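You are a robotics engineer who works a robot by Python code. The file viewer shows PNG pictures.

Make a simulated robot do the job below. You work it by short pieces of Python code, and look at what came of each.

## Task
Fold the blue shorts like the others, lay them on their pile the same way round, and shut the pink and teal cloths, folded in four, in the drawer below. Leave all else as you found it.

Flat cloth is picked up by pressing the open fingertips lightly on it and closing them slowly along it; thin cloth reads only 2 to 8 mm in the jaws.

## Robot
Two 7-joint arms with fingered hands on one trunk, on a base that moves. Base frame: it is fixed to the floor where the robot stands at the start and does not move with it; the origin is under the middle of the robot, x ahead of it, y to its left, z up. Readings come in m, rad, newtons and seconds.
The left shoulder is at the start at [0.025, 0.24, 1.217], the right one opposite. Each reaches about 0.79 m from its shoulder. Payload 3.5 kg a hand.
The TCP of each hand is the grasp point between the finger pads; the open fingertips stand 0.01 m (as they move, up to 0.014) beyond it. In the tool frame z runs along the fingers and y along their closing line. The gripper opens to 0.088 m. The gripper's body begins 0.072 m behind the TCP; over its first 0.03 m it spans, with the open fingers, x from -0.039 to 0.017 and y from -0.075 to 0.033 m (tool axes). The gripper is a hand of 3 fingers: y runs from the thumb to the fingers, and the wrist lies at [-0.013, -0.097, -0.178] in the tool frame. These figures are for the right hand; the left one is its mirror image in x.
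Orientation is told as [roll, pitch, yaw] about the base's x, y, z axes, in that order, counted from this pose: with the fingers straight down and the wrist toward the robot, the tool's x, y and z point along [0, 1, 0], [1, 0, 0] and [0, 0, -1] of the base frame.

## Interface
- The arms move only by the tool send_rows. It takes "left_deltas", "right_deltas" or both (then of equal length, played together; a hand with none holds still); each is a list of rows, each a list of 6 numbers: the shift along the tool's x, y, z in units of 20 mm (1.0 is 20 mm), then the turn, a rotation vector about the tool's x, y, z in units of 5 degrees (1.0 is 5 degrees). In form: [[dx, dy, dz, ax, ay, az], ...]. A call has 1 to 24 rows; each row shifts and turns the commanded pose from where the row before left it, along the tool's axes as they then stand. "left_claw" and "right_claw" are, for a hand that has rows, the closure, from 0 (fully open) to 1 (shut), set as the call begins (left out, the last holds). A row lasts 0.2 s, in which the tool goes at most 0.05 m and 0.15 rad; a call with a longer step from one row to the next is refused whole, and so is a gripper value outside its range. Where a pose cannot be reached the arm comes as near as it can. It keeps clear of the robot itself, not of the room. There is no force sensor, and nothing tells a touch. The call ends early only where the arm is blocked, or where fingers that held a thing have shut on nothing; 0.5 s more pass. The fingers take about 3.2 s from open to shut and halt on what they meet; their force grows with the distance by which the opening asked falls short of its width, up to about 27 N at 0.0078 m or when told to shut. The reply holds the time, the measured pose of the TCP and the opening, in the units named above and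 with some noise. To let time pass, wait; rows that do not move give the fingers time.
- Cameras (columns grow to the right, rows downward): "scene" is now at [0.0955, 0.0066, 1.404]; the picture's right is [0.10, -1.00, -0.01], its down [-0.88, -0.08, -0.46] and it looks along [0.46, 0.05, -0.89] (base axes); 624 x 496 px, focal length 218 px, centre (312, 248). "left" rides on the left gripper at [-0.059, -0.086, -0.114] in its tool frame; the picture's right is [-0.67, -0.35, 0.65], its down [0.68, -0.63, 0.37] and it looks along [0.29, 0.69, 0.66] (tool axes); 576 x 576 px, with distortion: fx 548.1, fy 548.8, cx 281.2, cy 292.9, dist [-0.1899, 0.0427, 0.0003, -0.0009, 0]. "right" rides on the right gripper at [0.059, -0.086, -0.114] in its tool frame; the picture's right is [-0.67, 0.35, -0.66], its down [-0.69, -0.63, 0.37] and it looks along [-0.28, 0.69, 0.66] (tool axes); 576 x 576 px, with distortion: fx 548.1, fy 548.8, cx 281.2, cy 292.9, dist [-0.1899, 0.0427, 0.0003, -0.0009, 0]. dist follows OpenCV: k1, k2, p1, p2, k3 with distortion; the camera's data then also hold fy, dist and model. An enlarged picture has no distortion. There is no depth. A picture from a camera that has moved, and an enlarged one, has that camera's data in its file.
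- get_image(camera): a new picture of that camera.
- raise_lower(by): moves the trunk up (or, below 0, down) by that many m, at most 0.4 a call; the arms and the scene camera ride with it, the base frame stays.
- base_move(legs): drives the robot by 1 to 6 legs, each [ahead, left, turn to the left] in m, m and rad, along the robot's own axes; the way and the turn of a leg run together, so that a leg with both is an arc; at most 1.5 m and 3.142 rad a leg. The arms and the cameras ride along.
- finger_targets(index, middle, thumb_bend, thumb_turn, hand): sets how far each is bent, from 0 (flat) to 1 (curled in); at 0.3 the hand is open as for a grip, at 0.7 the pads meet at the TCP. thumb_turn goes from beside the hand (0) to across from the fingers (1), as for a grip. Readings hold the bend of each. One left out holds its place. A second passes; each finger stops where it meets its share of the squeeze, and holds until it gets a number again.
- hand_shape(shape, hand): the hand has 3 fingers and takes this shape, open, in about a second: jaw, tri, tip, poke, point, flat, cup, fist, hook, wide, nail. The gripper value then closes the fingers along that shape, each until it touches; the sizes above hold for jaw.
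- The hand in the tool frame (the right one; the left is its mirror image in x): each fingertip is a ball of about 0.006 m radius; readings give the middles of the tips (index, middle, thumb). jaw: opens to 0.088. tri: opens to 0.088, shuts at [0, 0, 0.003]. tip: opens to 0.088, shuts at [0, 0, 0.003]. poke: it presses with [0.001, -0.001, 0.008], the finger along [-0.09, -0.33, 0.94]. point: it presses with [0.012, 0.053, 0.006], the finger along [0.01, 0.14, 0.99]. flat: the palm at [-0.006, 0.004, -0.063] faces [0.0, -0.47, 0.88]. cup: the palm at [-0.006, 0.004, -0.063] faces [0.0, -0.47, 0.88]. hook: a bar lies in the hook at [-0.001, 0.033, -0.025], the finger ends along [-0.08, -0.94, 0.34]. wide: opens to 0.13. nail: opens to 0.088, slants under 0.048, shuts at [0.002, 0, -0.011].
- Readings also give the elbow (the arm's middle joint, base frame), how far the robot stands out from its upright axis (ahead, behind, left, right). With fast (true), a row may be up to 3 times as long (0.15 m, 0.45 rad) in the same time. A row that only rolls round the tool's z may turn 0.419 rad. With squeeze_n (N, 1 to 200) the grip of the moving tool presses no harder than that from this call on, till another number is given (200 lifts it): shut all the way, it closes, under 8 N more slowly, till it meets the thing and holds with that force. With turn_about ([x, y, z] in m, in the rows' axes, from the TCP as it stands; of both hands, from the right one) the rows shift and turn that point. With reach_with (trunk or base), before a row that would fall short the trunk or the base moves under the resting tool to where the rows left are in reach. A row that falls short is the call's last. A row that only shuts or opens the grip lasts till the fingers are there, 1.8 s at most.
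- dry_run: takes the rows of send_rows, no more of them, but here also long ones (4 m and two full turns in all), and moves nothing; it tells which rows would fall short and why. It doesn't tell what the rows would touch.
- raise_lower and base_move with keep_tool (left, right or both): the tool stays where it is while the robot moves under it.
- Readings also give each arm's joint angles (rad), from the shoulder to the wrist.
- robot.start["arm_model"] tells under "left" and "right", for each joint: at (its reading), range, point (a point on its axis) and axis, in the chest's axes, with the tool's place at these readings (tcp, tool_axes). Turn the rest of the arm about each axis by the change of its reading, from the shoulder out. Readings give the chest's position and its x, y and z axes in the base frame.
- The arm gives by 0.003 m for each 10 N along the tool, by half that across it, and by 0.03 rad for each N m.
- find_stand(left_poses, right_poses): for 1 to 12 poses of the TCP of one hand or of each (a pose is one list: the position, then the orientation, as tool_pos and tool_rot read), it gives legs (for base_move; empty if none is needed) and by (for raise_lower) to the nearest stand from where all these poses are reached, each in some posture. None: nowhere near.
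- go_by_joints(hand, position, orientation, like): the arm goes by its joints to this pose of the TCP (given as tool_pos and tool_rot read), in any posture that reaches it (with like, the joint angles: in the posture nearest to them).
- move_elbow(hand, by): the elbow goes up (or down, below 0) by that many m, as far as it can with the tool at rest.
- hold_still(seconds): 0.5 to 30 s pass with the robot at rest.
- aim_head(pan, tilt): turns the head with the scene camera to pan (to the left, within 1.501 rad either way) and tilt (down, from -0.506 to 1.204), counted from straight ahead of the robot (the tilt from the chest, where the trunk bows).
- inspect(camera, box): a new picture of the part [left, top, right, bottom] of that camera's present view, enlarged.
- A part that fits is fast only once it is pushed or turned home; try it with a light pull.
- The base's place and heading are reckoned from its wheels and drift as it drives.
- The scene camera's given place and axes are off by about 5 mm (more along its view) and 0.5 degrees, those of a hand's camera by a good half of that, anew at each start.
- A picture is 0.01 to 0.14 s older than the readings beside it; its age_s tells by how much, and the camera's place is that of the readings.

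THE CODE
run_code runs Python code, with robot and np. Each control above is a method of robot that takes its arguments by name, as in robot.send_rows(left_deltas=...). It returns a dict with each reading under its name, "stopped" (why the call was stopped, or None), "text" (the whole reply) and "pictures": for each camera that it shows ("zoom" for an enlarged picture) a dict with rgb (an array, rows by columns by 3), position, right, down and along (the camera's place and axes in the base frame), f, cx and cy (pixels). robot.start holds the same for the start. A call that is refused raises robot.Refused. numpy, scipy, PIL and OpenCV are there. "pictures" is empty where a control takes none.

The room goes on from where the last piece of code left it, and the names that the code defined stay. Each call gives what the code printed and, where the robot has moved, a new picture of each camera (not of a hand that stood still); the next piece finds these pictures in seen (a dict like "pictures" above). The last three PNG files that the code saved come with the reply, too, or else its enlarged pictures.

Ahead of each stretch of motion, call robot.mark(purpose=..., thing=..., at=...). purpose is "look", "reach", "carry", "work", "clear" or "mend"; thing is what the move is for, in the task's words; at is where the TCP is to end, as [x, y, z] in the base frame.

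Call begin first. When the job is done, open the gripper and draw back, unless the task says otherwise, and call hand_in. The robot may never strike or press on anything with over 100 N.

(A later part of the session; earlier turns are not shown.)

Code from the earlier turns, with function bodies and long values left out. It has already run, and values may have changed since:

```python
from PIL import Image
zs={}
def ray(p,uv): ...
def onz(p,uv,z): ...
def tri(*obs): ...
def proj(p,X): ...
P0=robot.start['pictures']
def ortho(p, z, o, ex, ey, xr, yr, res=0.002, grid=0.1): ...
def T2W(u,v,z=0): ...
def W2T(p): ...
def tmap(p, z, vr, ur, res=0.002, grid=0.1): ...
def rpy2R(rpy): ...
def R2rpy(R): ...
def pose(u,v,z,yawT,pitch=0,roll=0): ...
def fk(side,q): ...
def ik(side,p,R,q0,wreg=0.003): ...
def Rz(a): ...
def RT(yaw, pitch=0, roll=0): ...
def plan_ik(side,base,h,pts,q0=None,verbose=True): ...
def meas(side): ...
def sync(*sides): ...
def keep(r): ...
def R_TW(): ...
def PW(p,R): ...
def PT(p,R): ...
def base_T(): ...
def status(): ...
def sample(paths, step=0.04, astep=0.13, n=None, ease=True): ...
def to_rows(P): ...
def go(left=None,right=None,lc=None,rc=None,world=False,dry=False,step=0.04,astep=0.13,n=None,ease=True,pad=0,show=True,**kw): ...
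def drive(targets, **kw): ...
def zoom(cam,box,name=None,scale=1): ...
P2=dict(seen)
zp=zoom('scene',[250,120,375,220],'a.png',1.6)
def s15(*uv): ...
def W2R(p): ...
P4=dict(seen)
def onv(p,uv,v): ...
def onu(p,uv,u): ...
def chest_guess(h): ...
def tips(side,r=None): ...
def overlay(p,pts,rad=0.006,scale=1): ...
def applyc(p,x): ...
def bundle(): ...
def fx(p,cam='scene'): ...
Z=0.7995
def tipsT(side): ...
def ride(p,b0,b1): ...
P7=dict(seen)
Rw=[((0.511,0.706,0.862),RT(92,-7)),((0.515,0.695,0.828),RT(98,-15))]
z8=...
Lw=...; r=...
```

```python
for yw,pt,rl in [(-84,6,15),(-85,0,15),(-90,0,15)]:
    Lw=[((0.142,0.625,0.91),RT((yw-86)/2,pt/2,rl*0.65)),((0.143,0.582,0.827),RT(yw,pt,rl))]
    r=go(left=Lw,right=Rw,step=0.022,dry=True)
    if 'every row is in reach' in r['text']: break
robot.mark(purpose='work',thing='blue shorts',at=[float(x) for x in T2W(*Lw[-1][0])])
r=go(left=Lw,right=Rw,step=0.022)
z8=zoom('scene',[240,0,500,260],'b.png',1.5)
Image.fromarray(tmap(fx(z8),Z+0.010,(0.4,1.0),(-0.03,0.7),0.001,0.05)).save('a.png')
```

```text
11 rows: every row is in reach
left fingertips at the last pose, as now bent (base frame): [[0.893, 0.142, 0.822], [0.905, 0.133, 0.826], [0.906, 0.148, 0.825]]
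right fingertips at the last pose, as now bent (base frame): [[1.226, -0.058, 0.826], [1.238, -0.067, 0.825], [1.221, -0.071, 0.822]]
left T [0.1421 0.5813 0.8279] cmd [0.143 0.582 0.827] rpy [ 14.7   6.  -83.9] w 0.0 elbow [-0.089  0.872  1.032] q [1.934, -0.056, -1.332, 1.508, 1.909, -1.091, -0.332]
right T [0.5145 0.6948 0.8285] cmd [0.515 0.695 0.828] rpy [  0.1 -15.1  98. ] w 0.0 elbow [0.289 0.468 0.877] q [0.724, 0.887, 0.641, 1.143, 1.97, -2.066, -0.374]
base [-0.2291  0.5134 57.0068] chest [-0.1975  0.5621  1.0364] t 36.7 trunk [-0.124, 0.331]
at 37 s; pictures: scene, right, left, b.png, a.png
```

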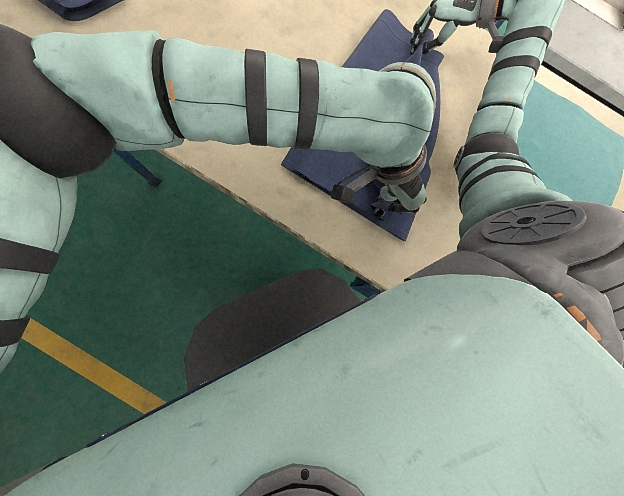

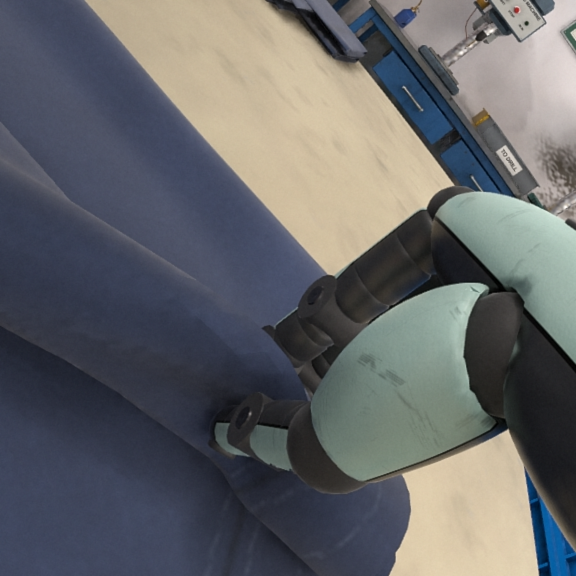

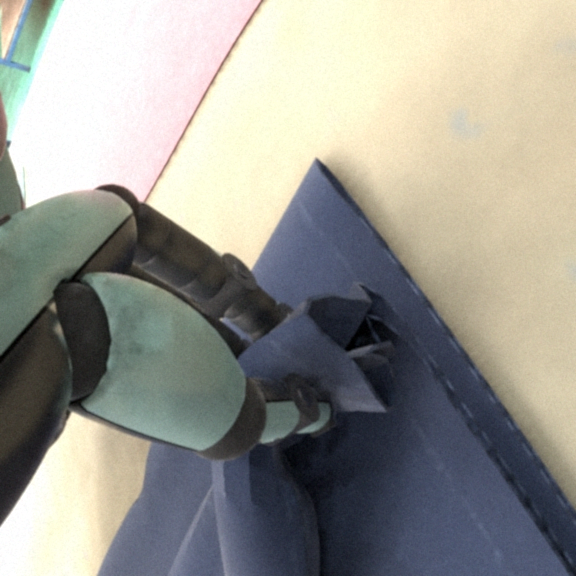

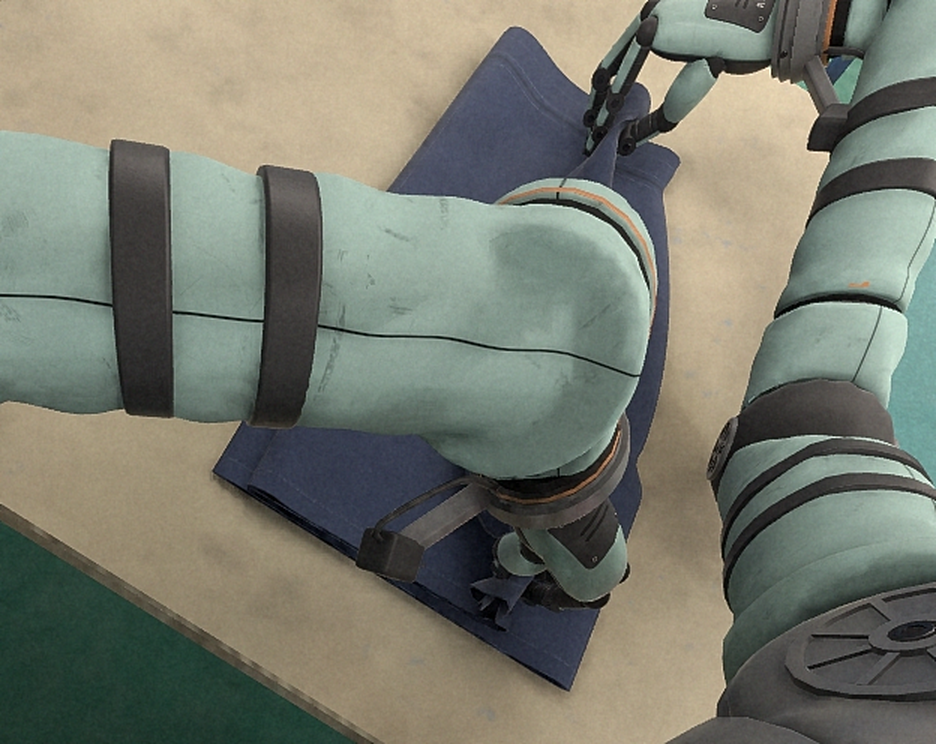

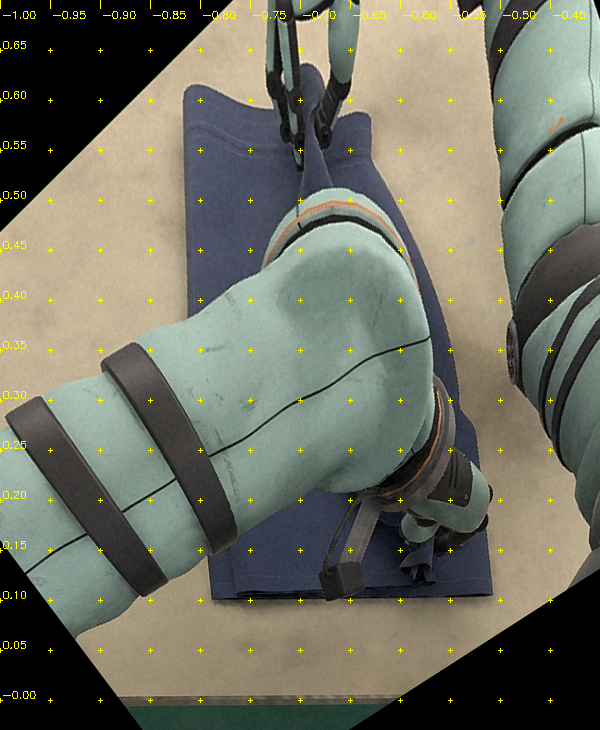

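```python
robot.mark(purpose='clear',thing='blue shorts',at=[float(x) for x in T2W(0.14,0.60,0.90)])
r=go(left=[((0.143,0.578,0.832),RT(-84,6,15))],right=[((0.515,0.685,0.834),RT(98,-15))],n=7,ease=False,lc=0.2,rc=0.2,show=False)
r=go(left=[((0.143,0.58,0.89),RT(-84,3,15)),((0.12,0.70,0.93),RT(-70,0,8))],right=[((0.51,0.665,0.885),RT(95,-12)),((0.46,0.65,0.93),RT(75,-5))],step=0.03)
z8=zoom('scene',[240,0,500,260],'b.png',1.5)
Image.fromarray(tmap(fx(z8),Z+0.010,(0.4,1.0),(-0.03,0.7),0.001,0.05)).save('a.png')
```

```text
left T [0.1185 0.6993 0.9305] cmd [0.12 0.7  0.93] rpy [  8.   -0.1 -70.1] w 0.0671 elbow [-0.156  0.959  1.083] q [1.972, 0.342, -1.189, 1.665, 2.215, -1.203, -0.227]
right T [0.4592 0.6502 0.9297] cmd [0.46 0.65 0.93] rpy [-0.1 -5.3 74.8] w 0.0722 elbow [0.289 0.38  0.91 ] q [0.433, 1.112, 0.658, 1.728, 1.986, -2.016, 0.4]
base [-0.2291  0.5134 57.0068] chest [-0.1981  0.5622  1.0372] t 40.4 trunk [-0.124, 0.331]
at 40 s; pictures: scene, right, left, b.png, a.png
```

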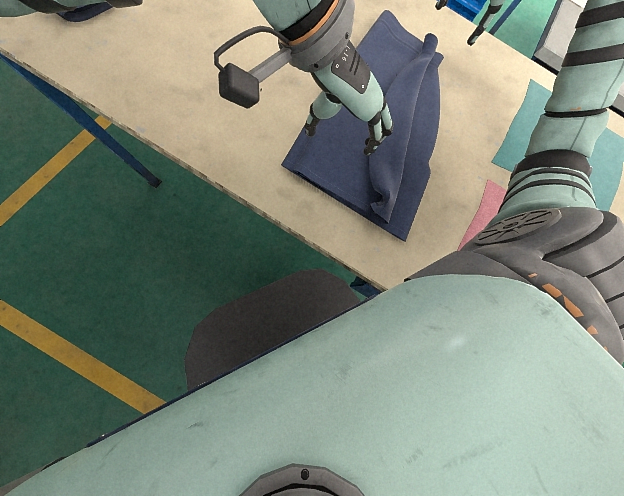

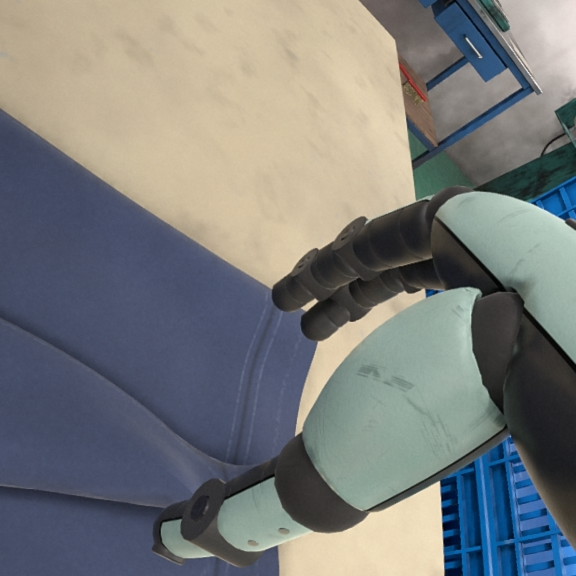

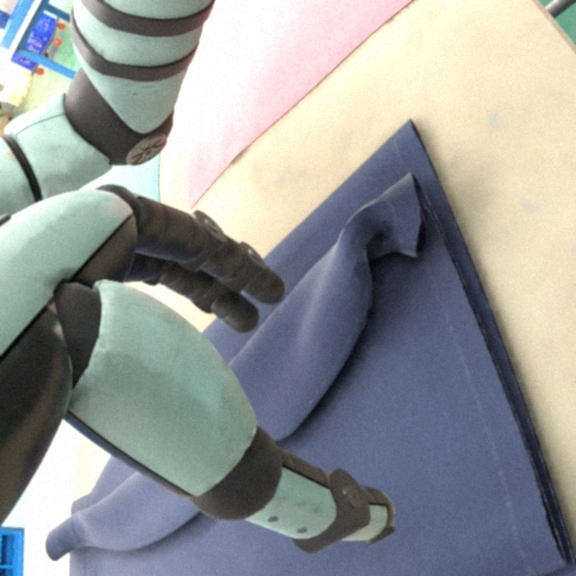

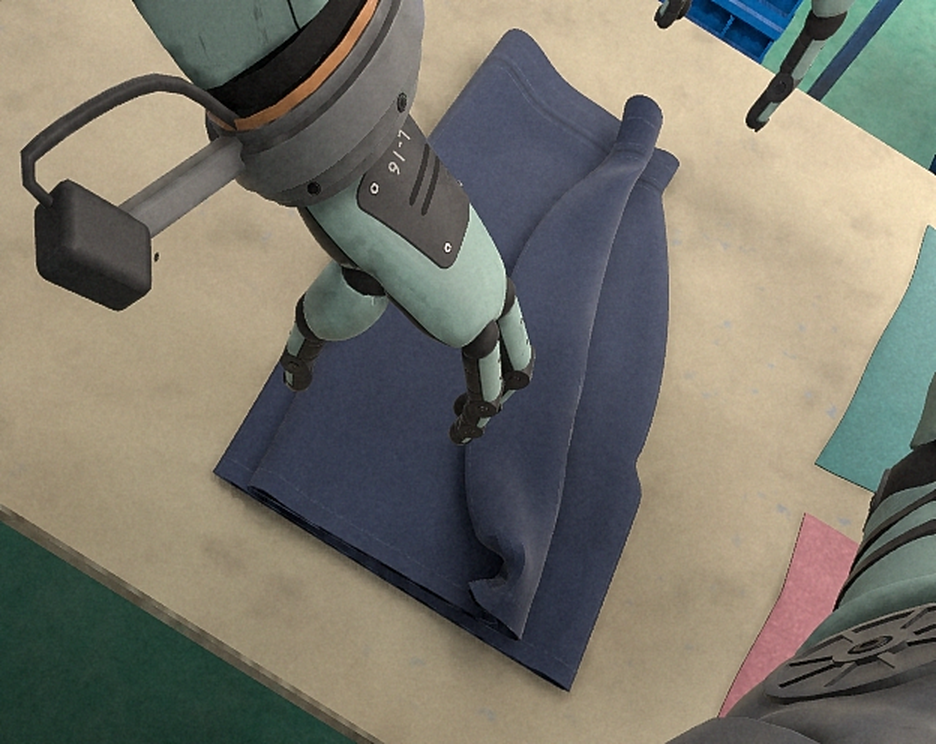

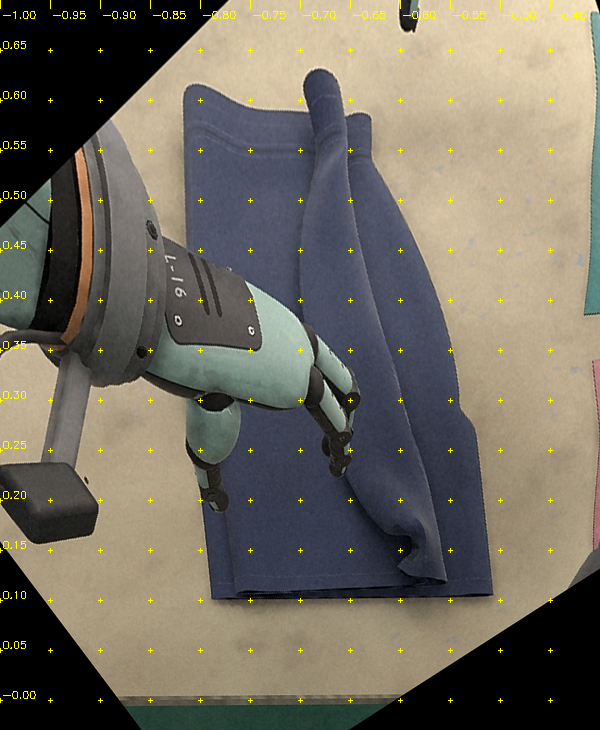

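```python
P8=dict(seen)
def t3(*o):
    X,e=tri(*o);return W2T(X),np.round(e,4)
L8=fx(P8['left'],'left');R8=fx(P8['right'],'right');Z8=fx(z8)
print('corner',t3((L8,(416,256)),(Z8,s15(469,586))))
print('fold end',t3((L8,(412,175)),(Z8,s15(521,640))))
print('lower hem',t3((L8,(411,120)),(Z8,s15(570,690))))
print('top inner hem',t3((L8,(562,565)),(Z8,s15(250,487))))
print('waist tip',t3((L8,(50,550)),(Z8,s15(640,98))))
print('waist fold',t3((R8,(315,330)),(Z8,s15(515,30))))
zz=zoom('left',[250,100,576,426],'c.png',1.5)
Image.fromarray(np.hstack([tmap(L8,0.815,(0.45,0.9),(0.05,0.65),0.001,0.05),tmap(R8,0.815,(0.45,0.9),(0.05,0.65),0.001,0.05),tmap(Z8,0.815,(0.45,0.9),(0.05,0.65),0.001,0.05)])).save('a.png')
```

```text
corner (array([0.1288, 0.602 , 0.8164]), array([0.0006, 0.0006]))
fold end (array([0.1158, 0.5536, 0.8157]), array([0.0004, 0.0004]))
lower hem (array([0.1092, 0.5049, 0.8045]), array([0.0004, 0.0004]))
top inner hem (array([0.1055, 0.7599, 0.815 ]), array([0.0018, 0.0018]))
waist tip (array([0.5502, 0.6829, 0.8455]), array([0.0035, 0.0035]))
waist fold (array([0.5878, 0.8051, 0.8194]), array([0.003, 0.003]))
at 40 s; pictures: c.png, a.png
```

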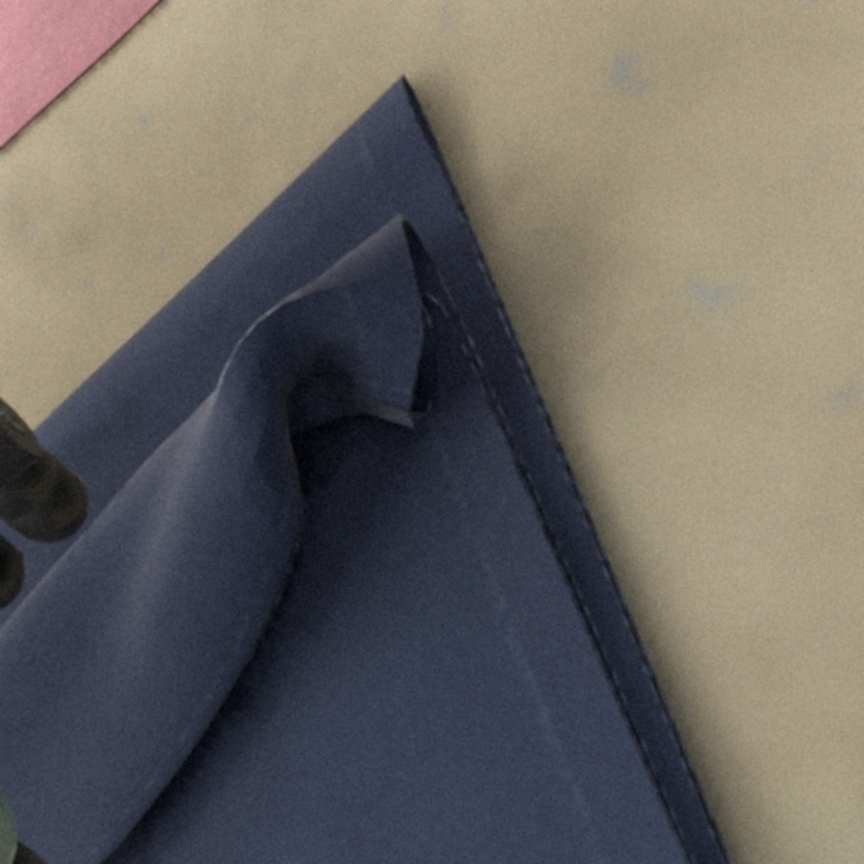

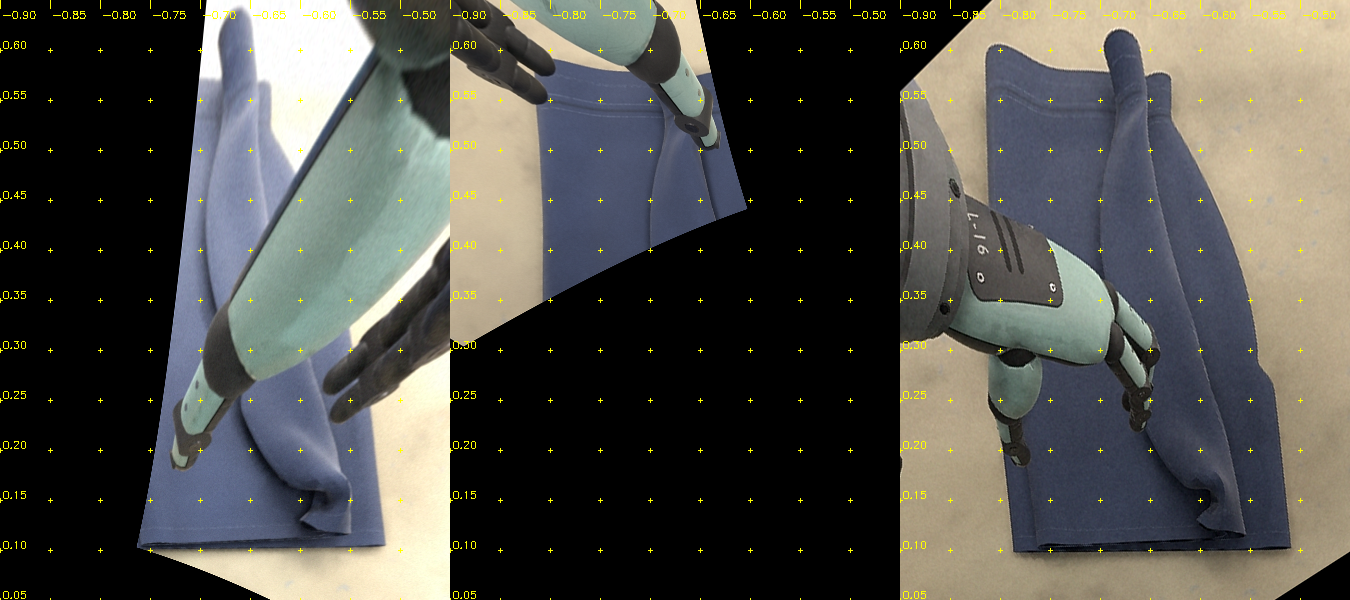

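```python
def R2T(p,b=None):
    b=base_T() if b is None else b;return Rz(np.radians(b[2]))@np.array(p,float)+[b[0],b[1],0]
b=base_T()
Lw=[(R2T((0.42,0.24,0.93)),RT(b[2]-35))];Rw=[((0.45,0.67,0.92),RT(50))]
r=go(left=Lw,right=Rw,dry=True)
robot.mark(purpose='mend',thing='blue shorts',at=[float(x) for x in T2W(0.47,0.73,0.83)])
if 'every row is in reach' in r['text']:
    r=go(left=Lw,right=Rw)
    r=drive([(-0.222,0.68,0)],keep_tool='right')
    r=keep(robot.aim_head(pan=0.0,tilt=0.8))
```

```text
15 rows: every row is in reach
left fingertips at the last pose, as now bent (base frame): [[1.021, 0.653, 0.927], [1.027, 0.665, 0.927], [0.95, 0.695, 0.928]]
right fingertips at the last pose, as now bent (base frame): [[1.208, -0.024, 0.918], [1.208, -0.039, 0.917], [1.125, -0.03, 0.917]]
left T [-0.2019  0.9962  0.93  ] cmd [-0.2017  0.9963  0.93  ] rpy [ 0.   0.2 21.7] w 0.0671 elbow [-0.582  0.928  1.134] q [1.77, 1.932, -1.297, 2.477, 1.902, -0.995, 0.705]
right T [0.4489 0.6709 0.9204] cmd [0.45 0.67 0.92] rpy [ 0.  -0.2 49.9] w 0.0722 elbow [0.296 0.373 0.934] q [0.414, 1.218, 0.476, 1.873, 1.744, -1.955, 0.949]
base [-0.2291  0.5134 57.0068] chest [-0.1995  0.5628  1.0358] t 44.5 trunk [-0.124, 0.331]
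legs [[ 0.089  0.149 -0.995]]
left T [0.1962 0.9226 0.9294] cmd [0.1962 0.9226 0.9294] rpy [ -0.1   0.1 -35. ] w 0.0671 elbow [-0.071  1.201  1.135] q [1.77, 1.936, -1.299, 2.48, 1.899, -0.993, 0.703]
right T [0.4497 0.6759 0.9204] cmd [0.4497 0.6759 0.9204] rpy [ 0.1  0.  50. ] w 0.0722 elbow [0.189 0.441 0.968] q [1.529, 0.375, -0.414, 1.157, 1.503, -1.785, 0.428]
base [-0.2278  0.6805 -0.1744] chest [-0.1639  0.6828  1.0363] t 53.1 trunk [-0.123, 0.331]
at 54 s; pictures: scene, right, left
```

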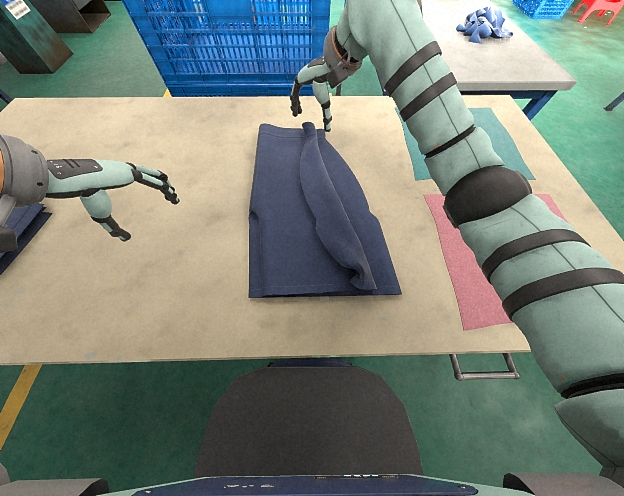

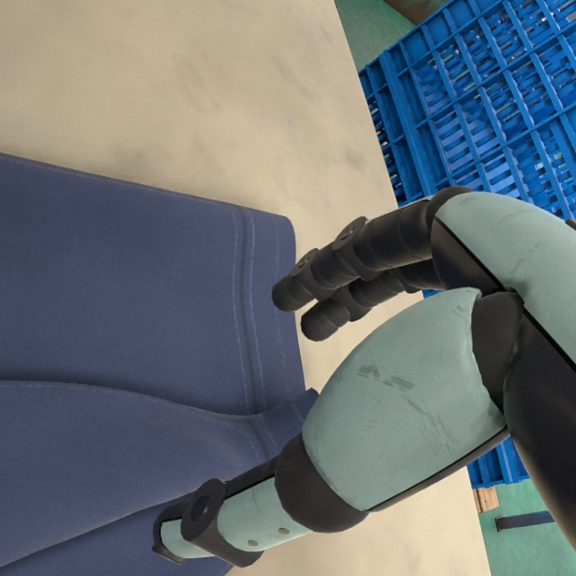

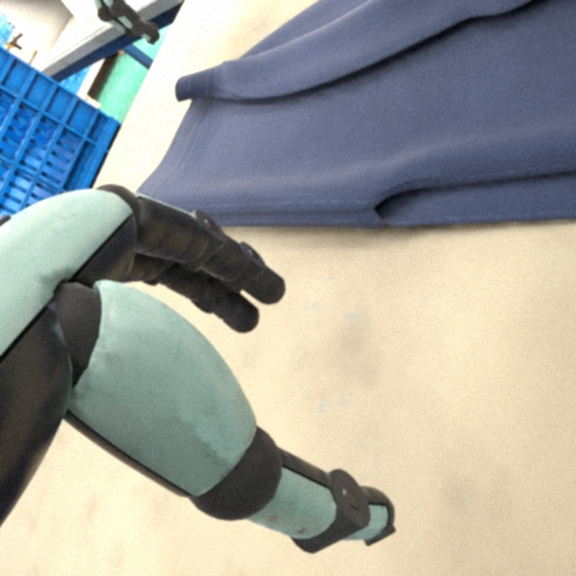

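```python
P9=dict(seen)
def look(box=None,vr=(0.4,0.95),ur=(-0.02,0.68),z=0.812,res=0.001,names=('a.png','b.png')):
    if box is None:
        p=fx(robot.get_image(camera='scene')['pictures']['scene'])
        uv=proj(p,[T2W(u,v,z) for u in ur for v in vr]);box=[max(0,uv[:,0].min()),max(0,uv[:,1].min()),min(624,uv[:,0].max()),min(496,uv[:,1].max())]
    p=fx(zoom('scene',box,names[1],1.5));Image.fromarray(tmap(p,z,vr,ur,res,0.05)).save(names[0]);return p
Z9=look([220,105,420,315])
R9=fx(P9['right'],'right');L9=fx(P9['left'],'left')
Image.fromarray(np.hstack([tmap(L9,0.82,(0.45,0.9),(0.05,0.65),0.001,0.05),tmap(R9,0.82,(0.45,0.9),(0.05,0.65),0.001,0.05),tmap(Z9,0.82,(0.45,0.9),(0.05,0.65),0.001,0.05)])).save('c.png')
r=go(right=[((0.47,0.73,0.86),RT(20)),((0.47,0.73,0.823),RT(15)),((0.49,0.57,0.824),RT(15)),((0.36,0.6,0.88),RT(15)),((0.23,0.68,0.85),RT(15)),((0.22,0.67,0.823),RT(15)),((0.24,0.47,0.824),RT(15))],dry=True)
```

```text
32 rows: every row is in reach
right fingertips at the last pose, as now bent (base frame): [[0.914, -0.022, 0.821], [0.906, -0.035, 0.82], [0.843, 0.02, 0.821]]
at 54 s; pictures: scene, b.png, a.png, c.png
```

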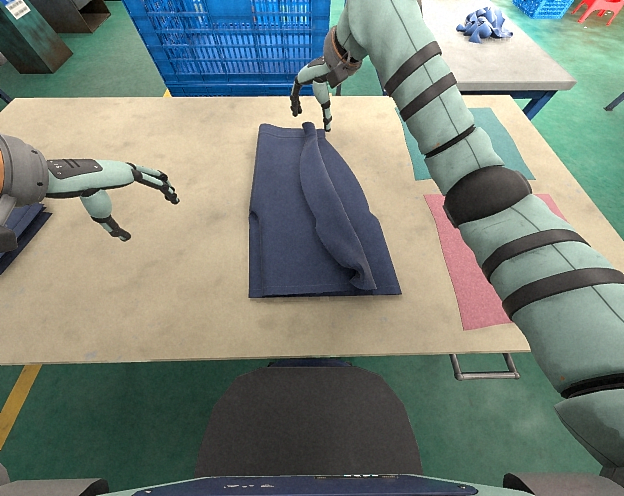

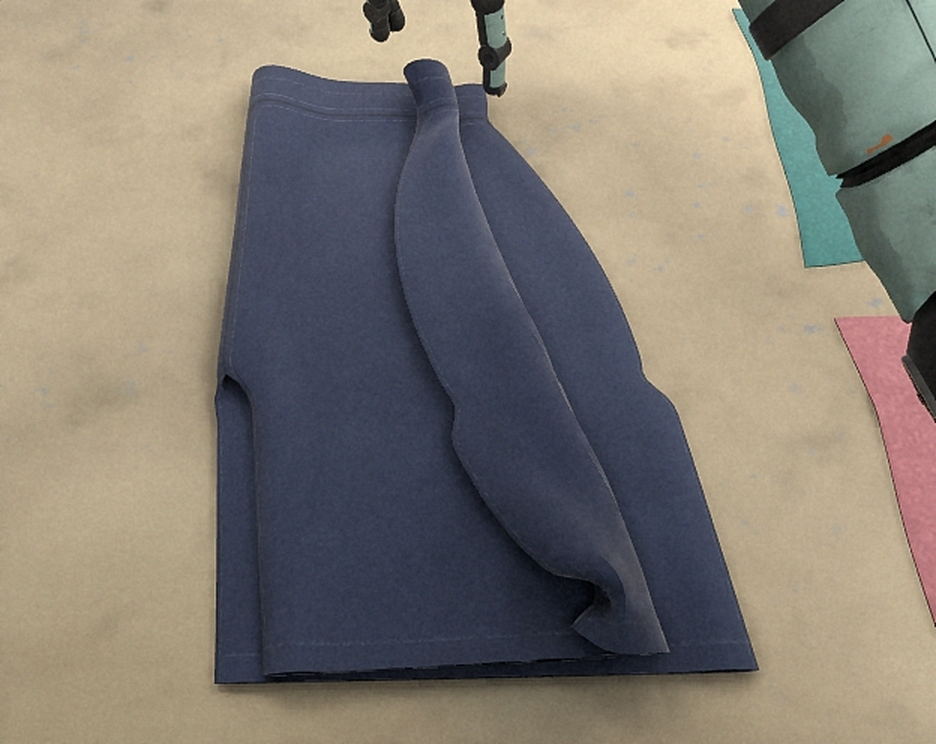

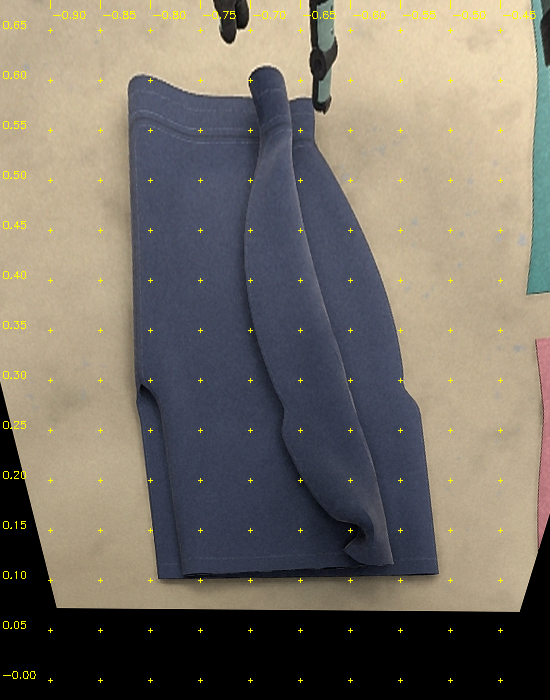

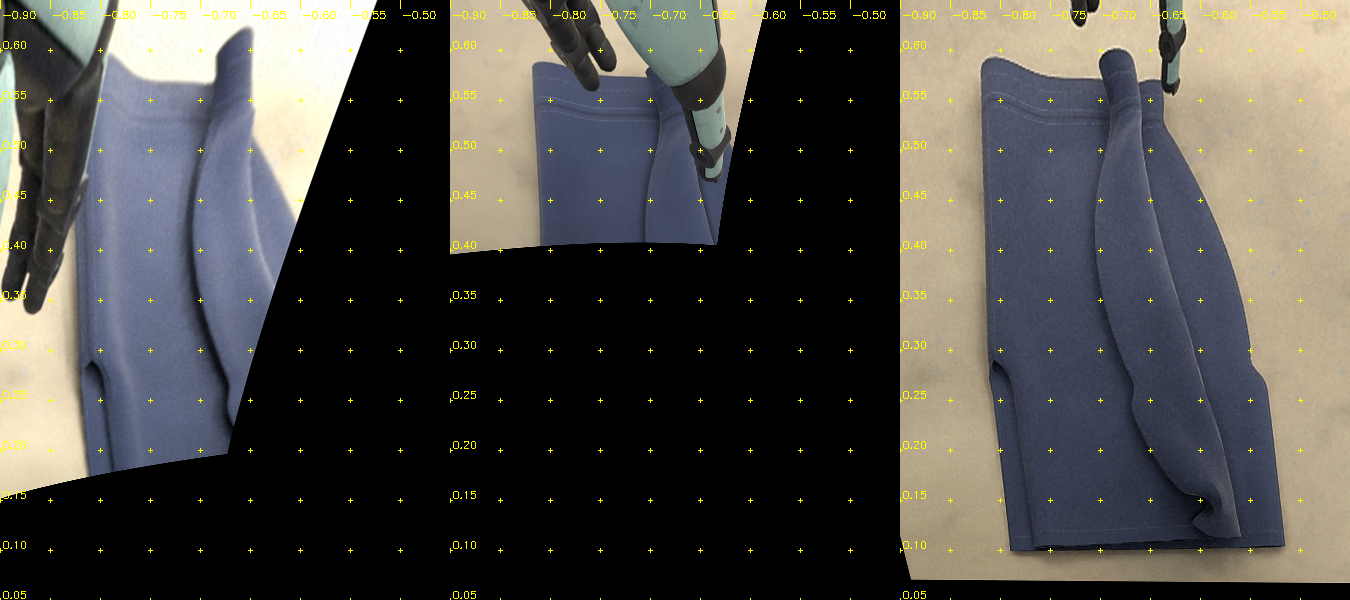

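```python
robot.mark(purpose='mend',thing='blue shorts',at=[float(x) for x in T2W(0.485,0.57,0.822)])
r=go(right=[((0.452,0.728,0.865),RT(22)),((0.452,0.732,0.8205),RT(15))],rc=0.0,step=0.03,show=False)
r=go(right=[((0.468,0.65,0.8205),RT(15)),((0.485,0.57,0.822),RT(15)),((0.48,0.55,0.85),RT(15)),((0.40,0.56,0.885),RT(15))],step=0.018)
Z9=look([220,105,420,315])
```

```text
left T [0.196  0.9226 0.9295] cmd [0.1962 0.9226 0.9294] rpy [ -0.1   0.1 -35. ] w 0.0671 elbow [-0.071  1.201  1.134] q [1.77, 1.936, -1.297, 2.48, 1.902, -0.993, 0.703]
right T [0.4002 0.558  0.8849] cmd [0.4   0.56  0.885] rpy [-0.1  0.  15.2] w 0.0878 elbow [0.148 0.331 0.919] q [1.236, 0.677, -0.457, 1.745, 1.405, -1.993, 1.239]
base [-0.2278  0.6805 -0.1744] chest [-0.1641  0.6828  1.0359] t 61.2 trunk [-0.123, 0.331]
at 61 s; pictures: scene, right, b.png, a.png
```

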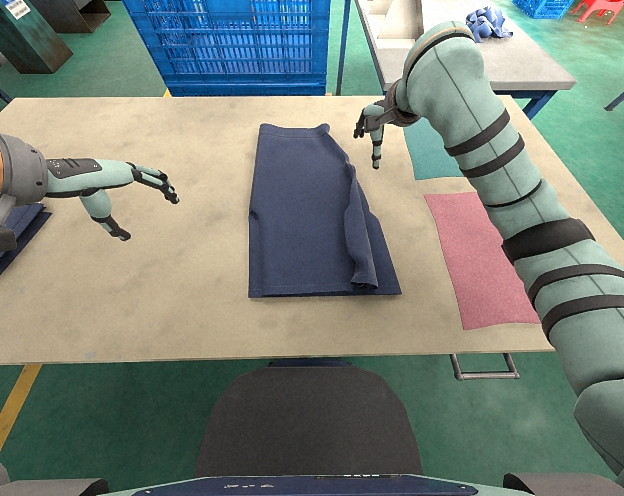

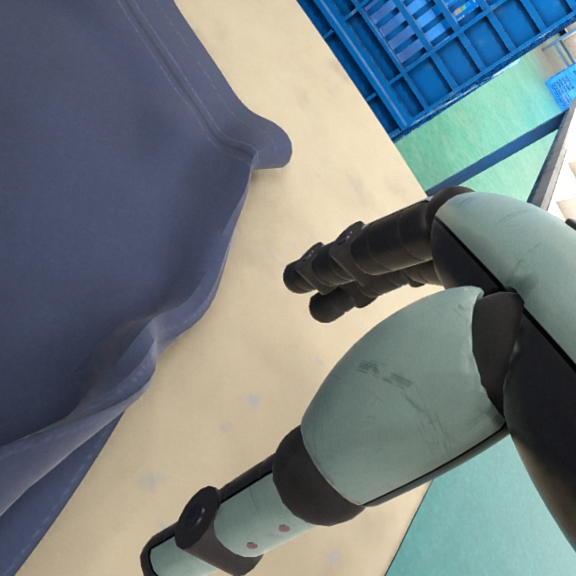

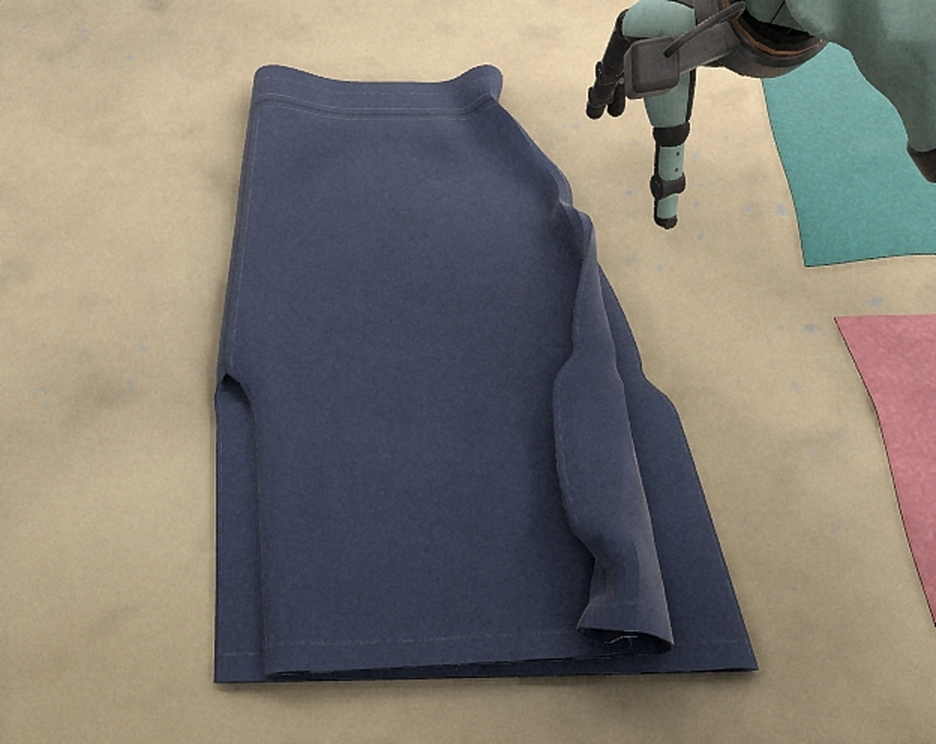

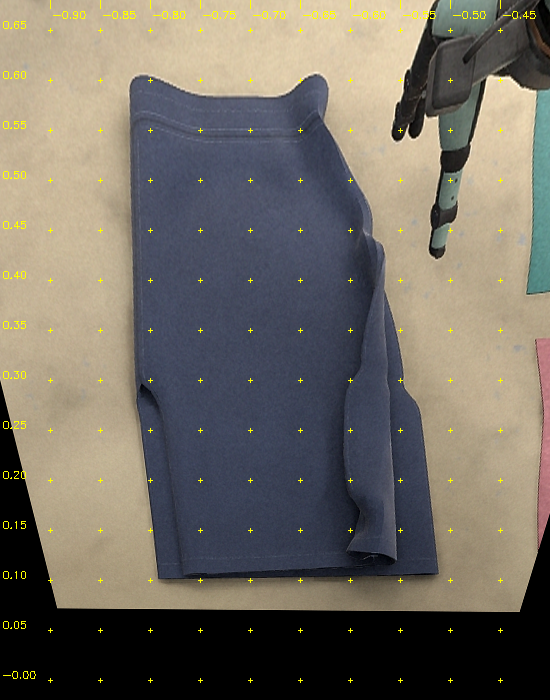

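```python
robot.mark(purpose='mend',thing='blue shorts',at=[float(x) for x in T2W(0.215,0.465,0.82)])
r=go(right=[((0.25,0.625,0.875),RT(10)),((0.208,0.635,0.819),RT(6))],step=0.035,show=False)
r=go(right=[((0.212,0.55,0.819),RT(6)),((0.217,0.465,0.8185),RT(6)),((0.22,0.445,0.85),RT(6)),((0.27,0.46,0.885),RT(6))],step=0.018)
Z9=look([220,105,430,315])
```

```text
left T [0.196  0.9222 0.9296] cmd [0.1962 0.9226 0.9294] rpy [ -0.1   0.1 -35. ] w 0.0671 elbow [-0.07   1.202  1.134] q [1.77, 1.934, -1.297, 2.478, 1.904, -0.995, 0.702]
right T [0.2698 0.4584 0.8839] cmd [0.27  0.46  0.885] rpy [-0.1 -0.1  6.2] w 0.0878 elbow [0.053 0.211 0.927] q [0.894, 1.082, -0.26, 2.327, 1.672, -2.121, 1.632]
base [-0.2278  0.6805 -0.1744] chest [-0.1646  0.6822  1.0357] t 68.0 trunk [-0.123, 0.331]
at 68 s; pictures: scene, right, b.png, a.png
```

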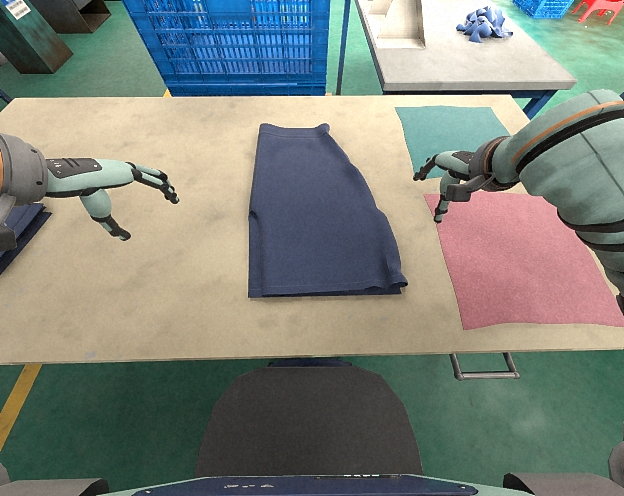

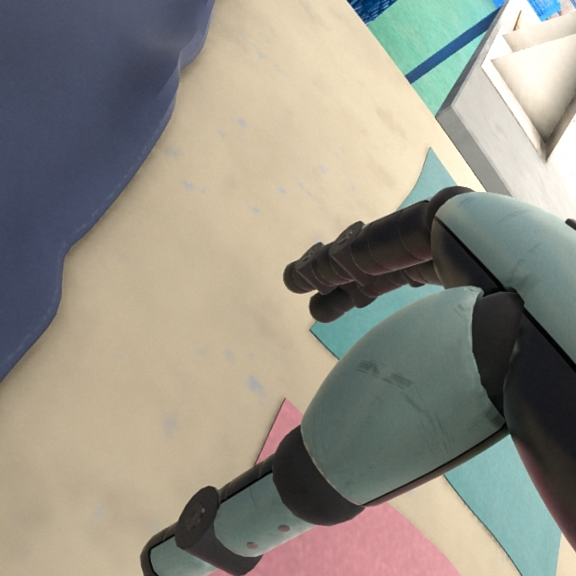

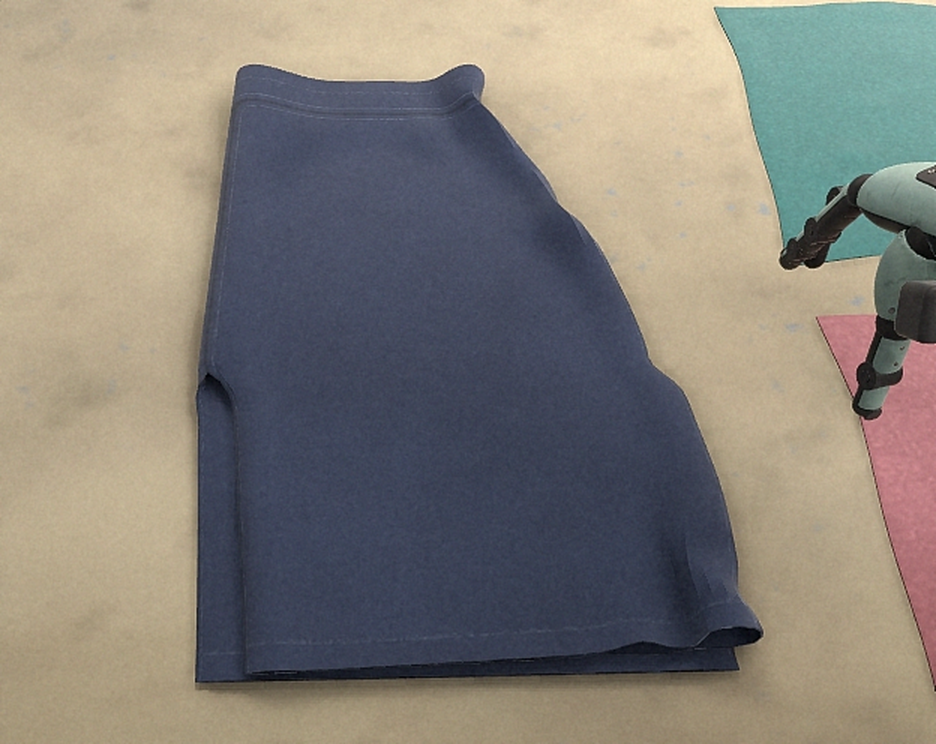

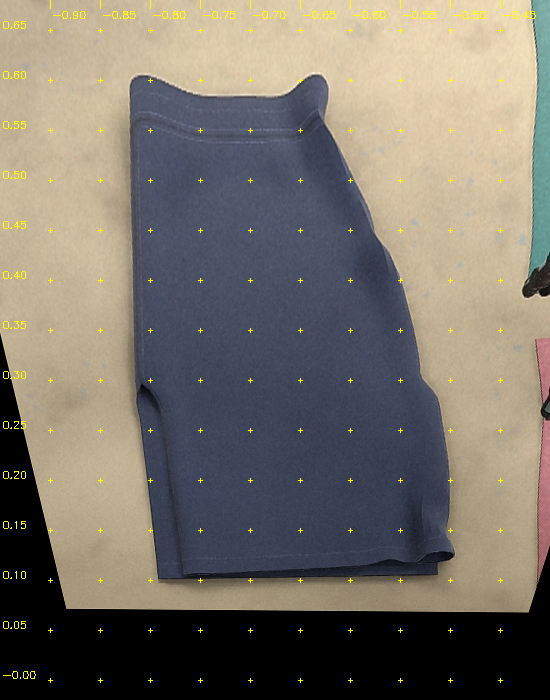

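```python
def s16(*uv): return (uv[0]/1.6,uv[1]/1.6)
ZP=fx(zp);ZP0=fx(zs['pile'])
for n,a_,b_ in [('backleft',(541,93),(378,107)),('frontleft',(107,313),(87,181)),('waistR',(787,301),(477,196)),('waistR low',(788,350),(480,228)),('hem1',(823,493),(457,266)),('hem2',(830,537),(455,284)),('hem4',(815,586),(450,320)),('frontR',(455,683),(213,320))]:
    print(n,t3((ZP,s16(*a_)),(ZP0,b_)))
print('table fl',t3((fx(P2['scene']),(229,177)),(fx(P0['scene']),(180,56))),'br',t3((fx(P2['scene']),(368,102)),(fx(P0['scene']),(292,25))))
for n,a_,b_ in [('waistR',(787,301),None)]: pass
Image.fromarray(np.hstack([tmap(ZP,0.855,(1.2,1.65),(0.05,0.5),0.001,0.05),tmap(fx(P4['scene']),0.855,(1.2,1.65),(0.05,0.5),0.001,0.05),tmap(ZP0,0.855,(1.2,1.65),(0.05,0.5),0.001,0.05)])).save('a.png')
```

```text
backleft (array([0.435 , 1.5885, 0.8059]), array([0.0039, 0.0039]))
frontleft (array([0.1598, 1.588 , 0.812 ]), array([0.0056, 0.0056]))
waistR (array([0.4241, 1.3887, 0.8056]), array([0.0028, 0.0028]))
waistR low (array([0.4152, 1.375 , 0.7901]), array([0.0031, 0.0031]))
hem1 (array([0.3474, 1.2855, 0.808 ]), array([0.0035, 0.0035]))
hem2 (array([0.3337, 1.2659, 0.8055]), array([0.0039, 0.0039]))
hem4 (array([0.3209, 1.2589, 0.7876]), array([0.0034, 0.0034]))
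frontR (array([0.1452, 1.3031, 0.8156]), array([0.0039, 0.0039]))
table fl (array([0.0196, 1.6195, 0.7847]), array([0.0062, 0.0062])) br (array([0.8275, 1.6543, 0.7623]), array([0.0049, 0.0049]))
at 68 s; pictures: a.png
```

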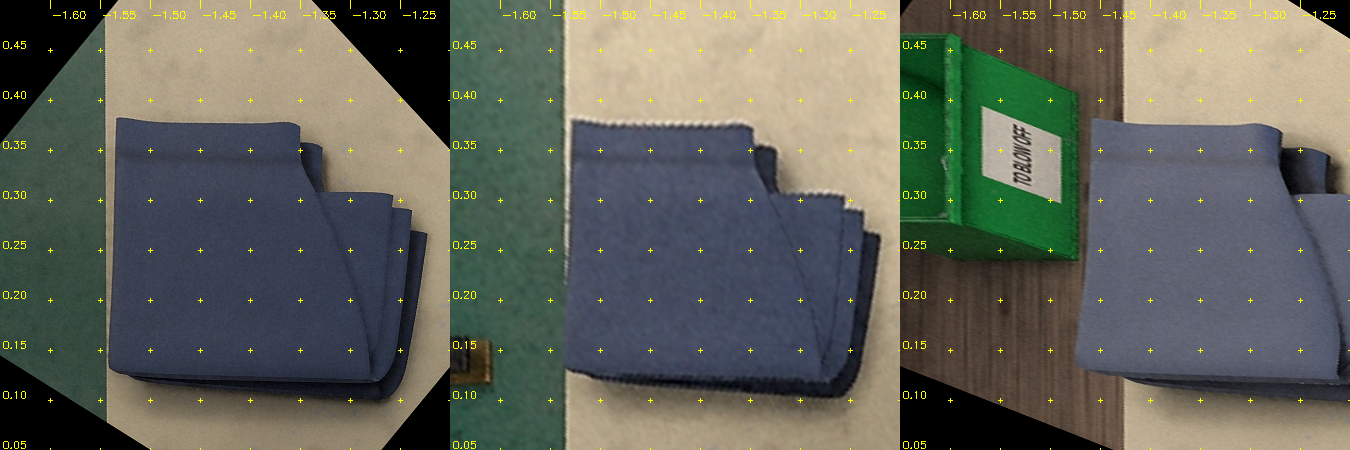

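```python
UG=0.313
Lw=[((0.29,0.80,0.875),RT(-12)),((UG-0.002,0.770,0.835),RT(-3))];Rw=[((0.30,0.56,0.875),RT(6)),((UG+0.001,0.585,0.835),RT(5))]
r=go(left=Lw+[((UG-0.002,0.770,0.811),RT(-3)),((UG,0.770,0.93),RT(-3,-10))],right=Rw+[((UG+0.001,0.585,0.811),RT(5)),((UG,0.585,0.93),RT(5,-10))],dry=True)
```

```text
12 rows: every row is in reach
left fingertips at the last pose, as now bent (base frame): [[1.173, 0.103, 0.935], [1.184, 0.111, 0.935], [1.127, 0.17, 0.921]]
right fingertips at the last pose, as now bent (base frame): [[1.05, -0.014, 0.936], [1.041, -0.026, 0.934], [0.977, 0.05, 0.92]]
at 68 s; pictures: scene
```

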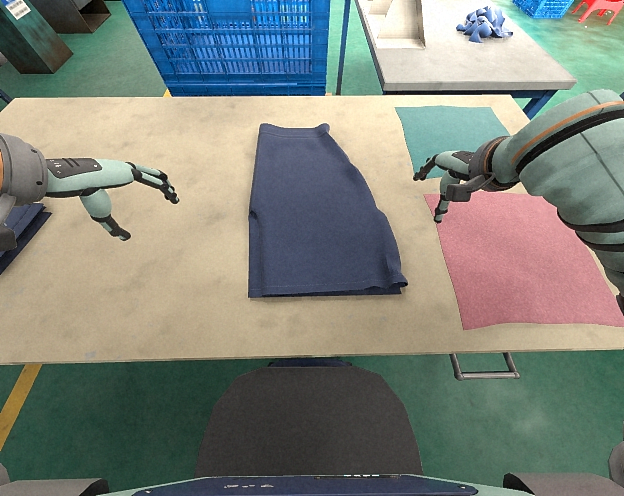

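```python
robot.mark(purpose='reach',thing='blue shorts',at=[float(x) for x in T2W(UG,0.77,0.812)])
r=go(left=Lw,right=Rw,lc=0.12,rc=0.12,step=0.035,show=False)
r=go(left=[((UG-0.002,0.770,0.8115),RT(-3))],right=[((UG+0.001,0.585,0.8115),RT(5))],step=0.008)
print(tipsT('left'),tipsT('right'))
Z10=look([220,105,430,315])
```

```text
left T [0.3103 0.7692 0.8134] cmd [0.311  0.77   0.8115] rpy [-0.1 -0.2 -2.9] w 0.0788 elbow [0.159 1.062 1.061] q [1.742, 0.979, -1.489, 2.093, 1.314, -1.555, 2.07]
right T [0.3135 0.5829 0.8128] cmd [0.314  0.585  0.8115] rpy [-0.1 -0.4  5.2] w 0.0757 elbow [0.117 0.316 0.88 ] q [1.077, 0.698, -0.67, 2.082, 1.285, -2.128, 1.754]
base [-0.2278  0.6805 -0.1744] chest [-0.165   0.6821  1.0367] t 71.9 trunk [-0.123, 0.331]
[[0.3547 0.7616 0.8094]
 [0.3558 0.7753 0.8103]
 [0.2654 0.7717 0.8104]] [[0.3573 0.5913 0.8106]
 [0.3592 0.5775 0.8107]
 [0.2686 0.5784 0.8107]]
at 72 s; pictures: scene, right, left, b.png, a.png
```

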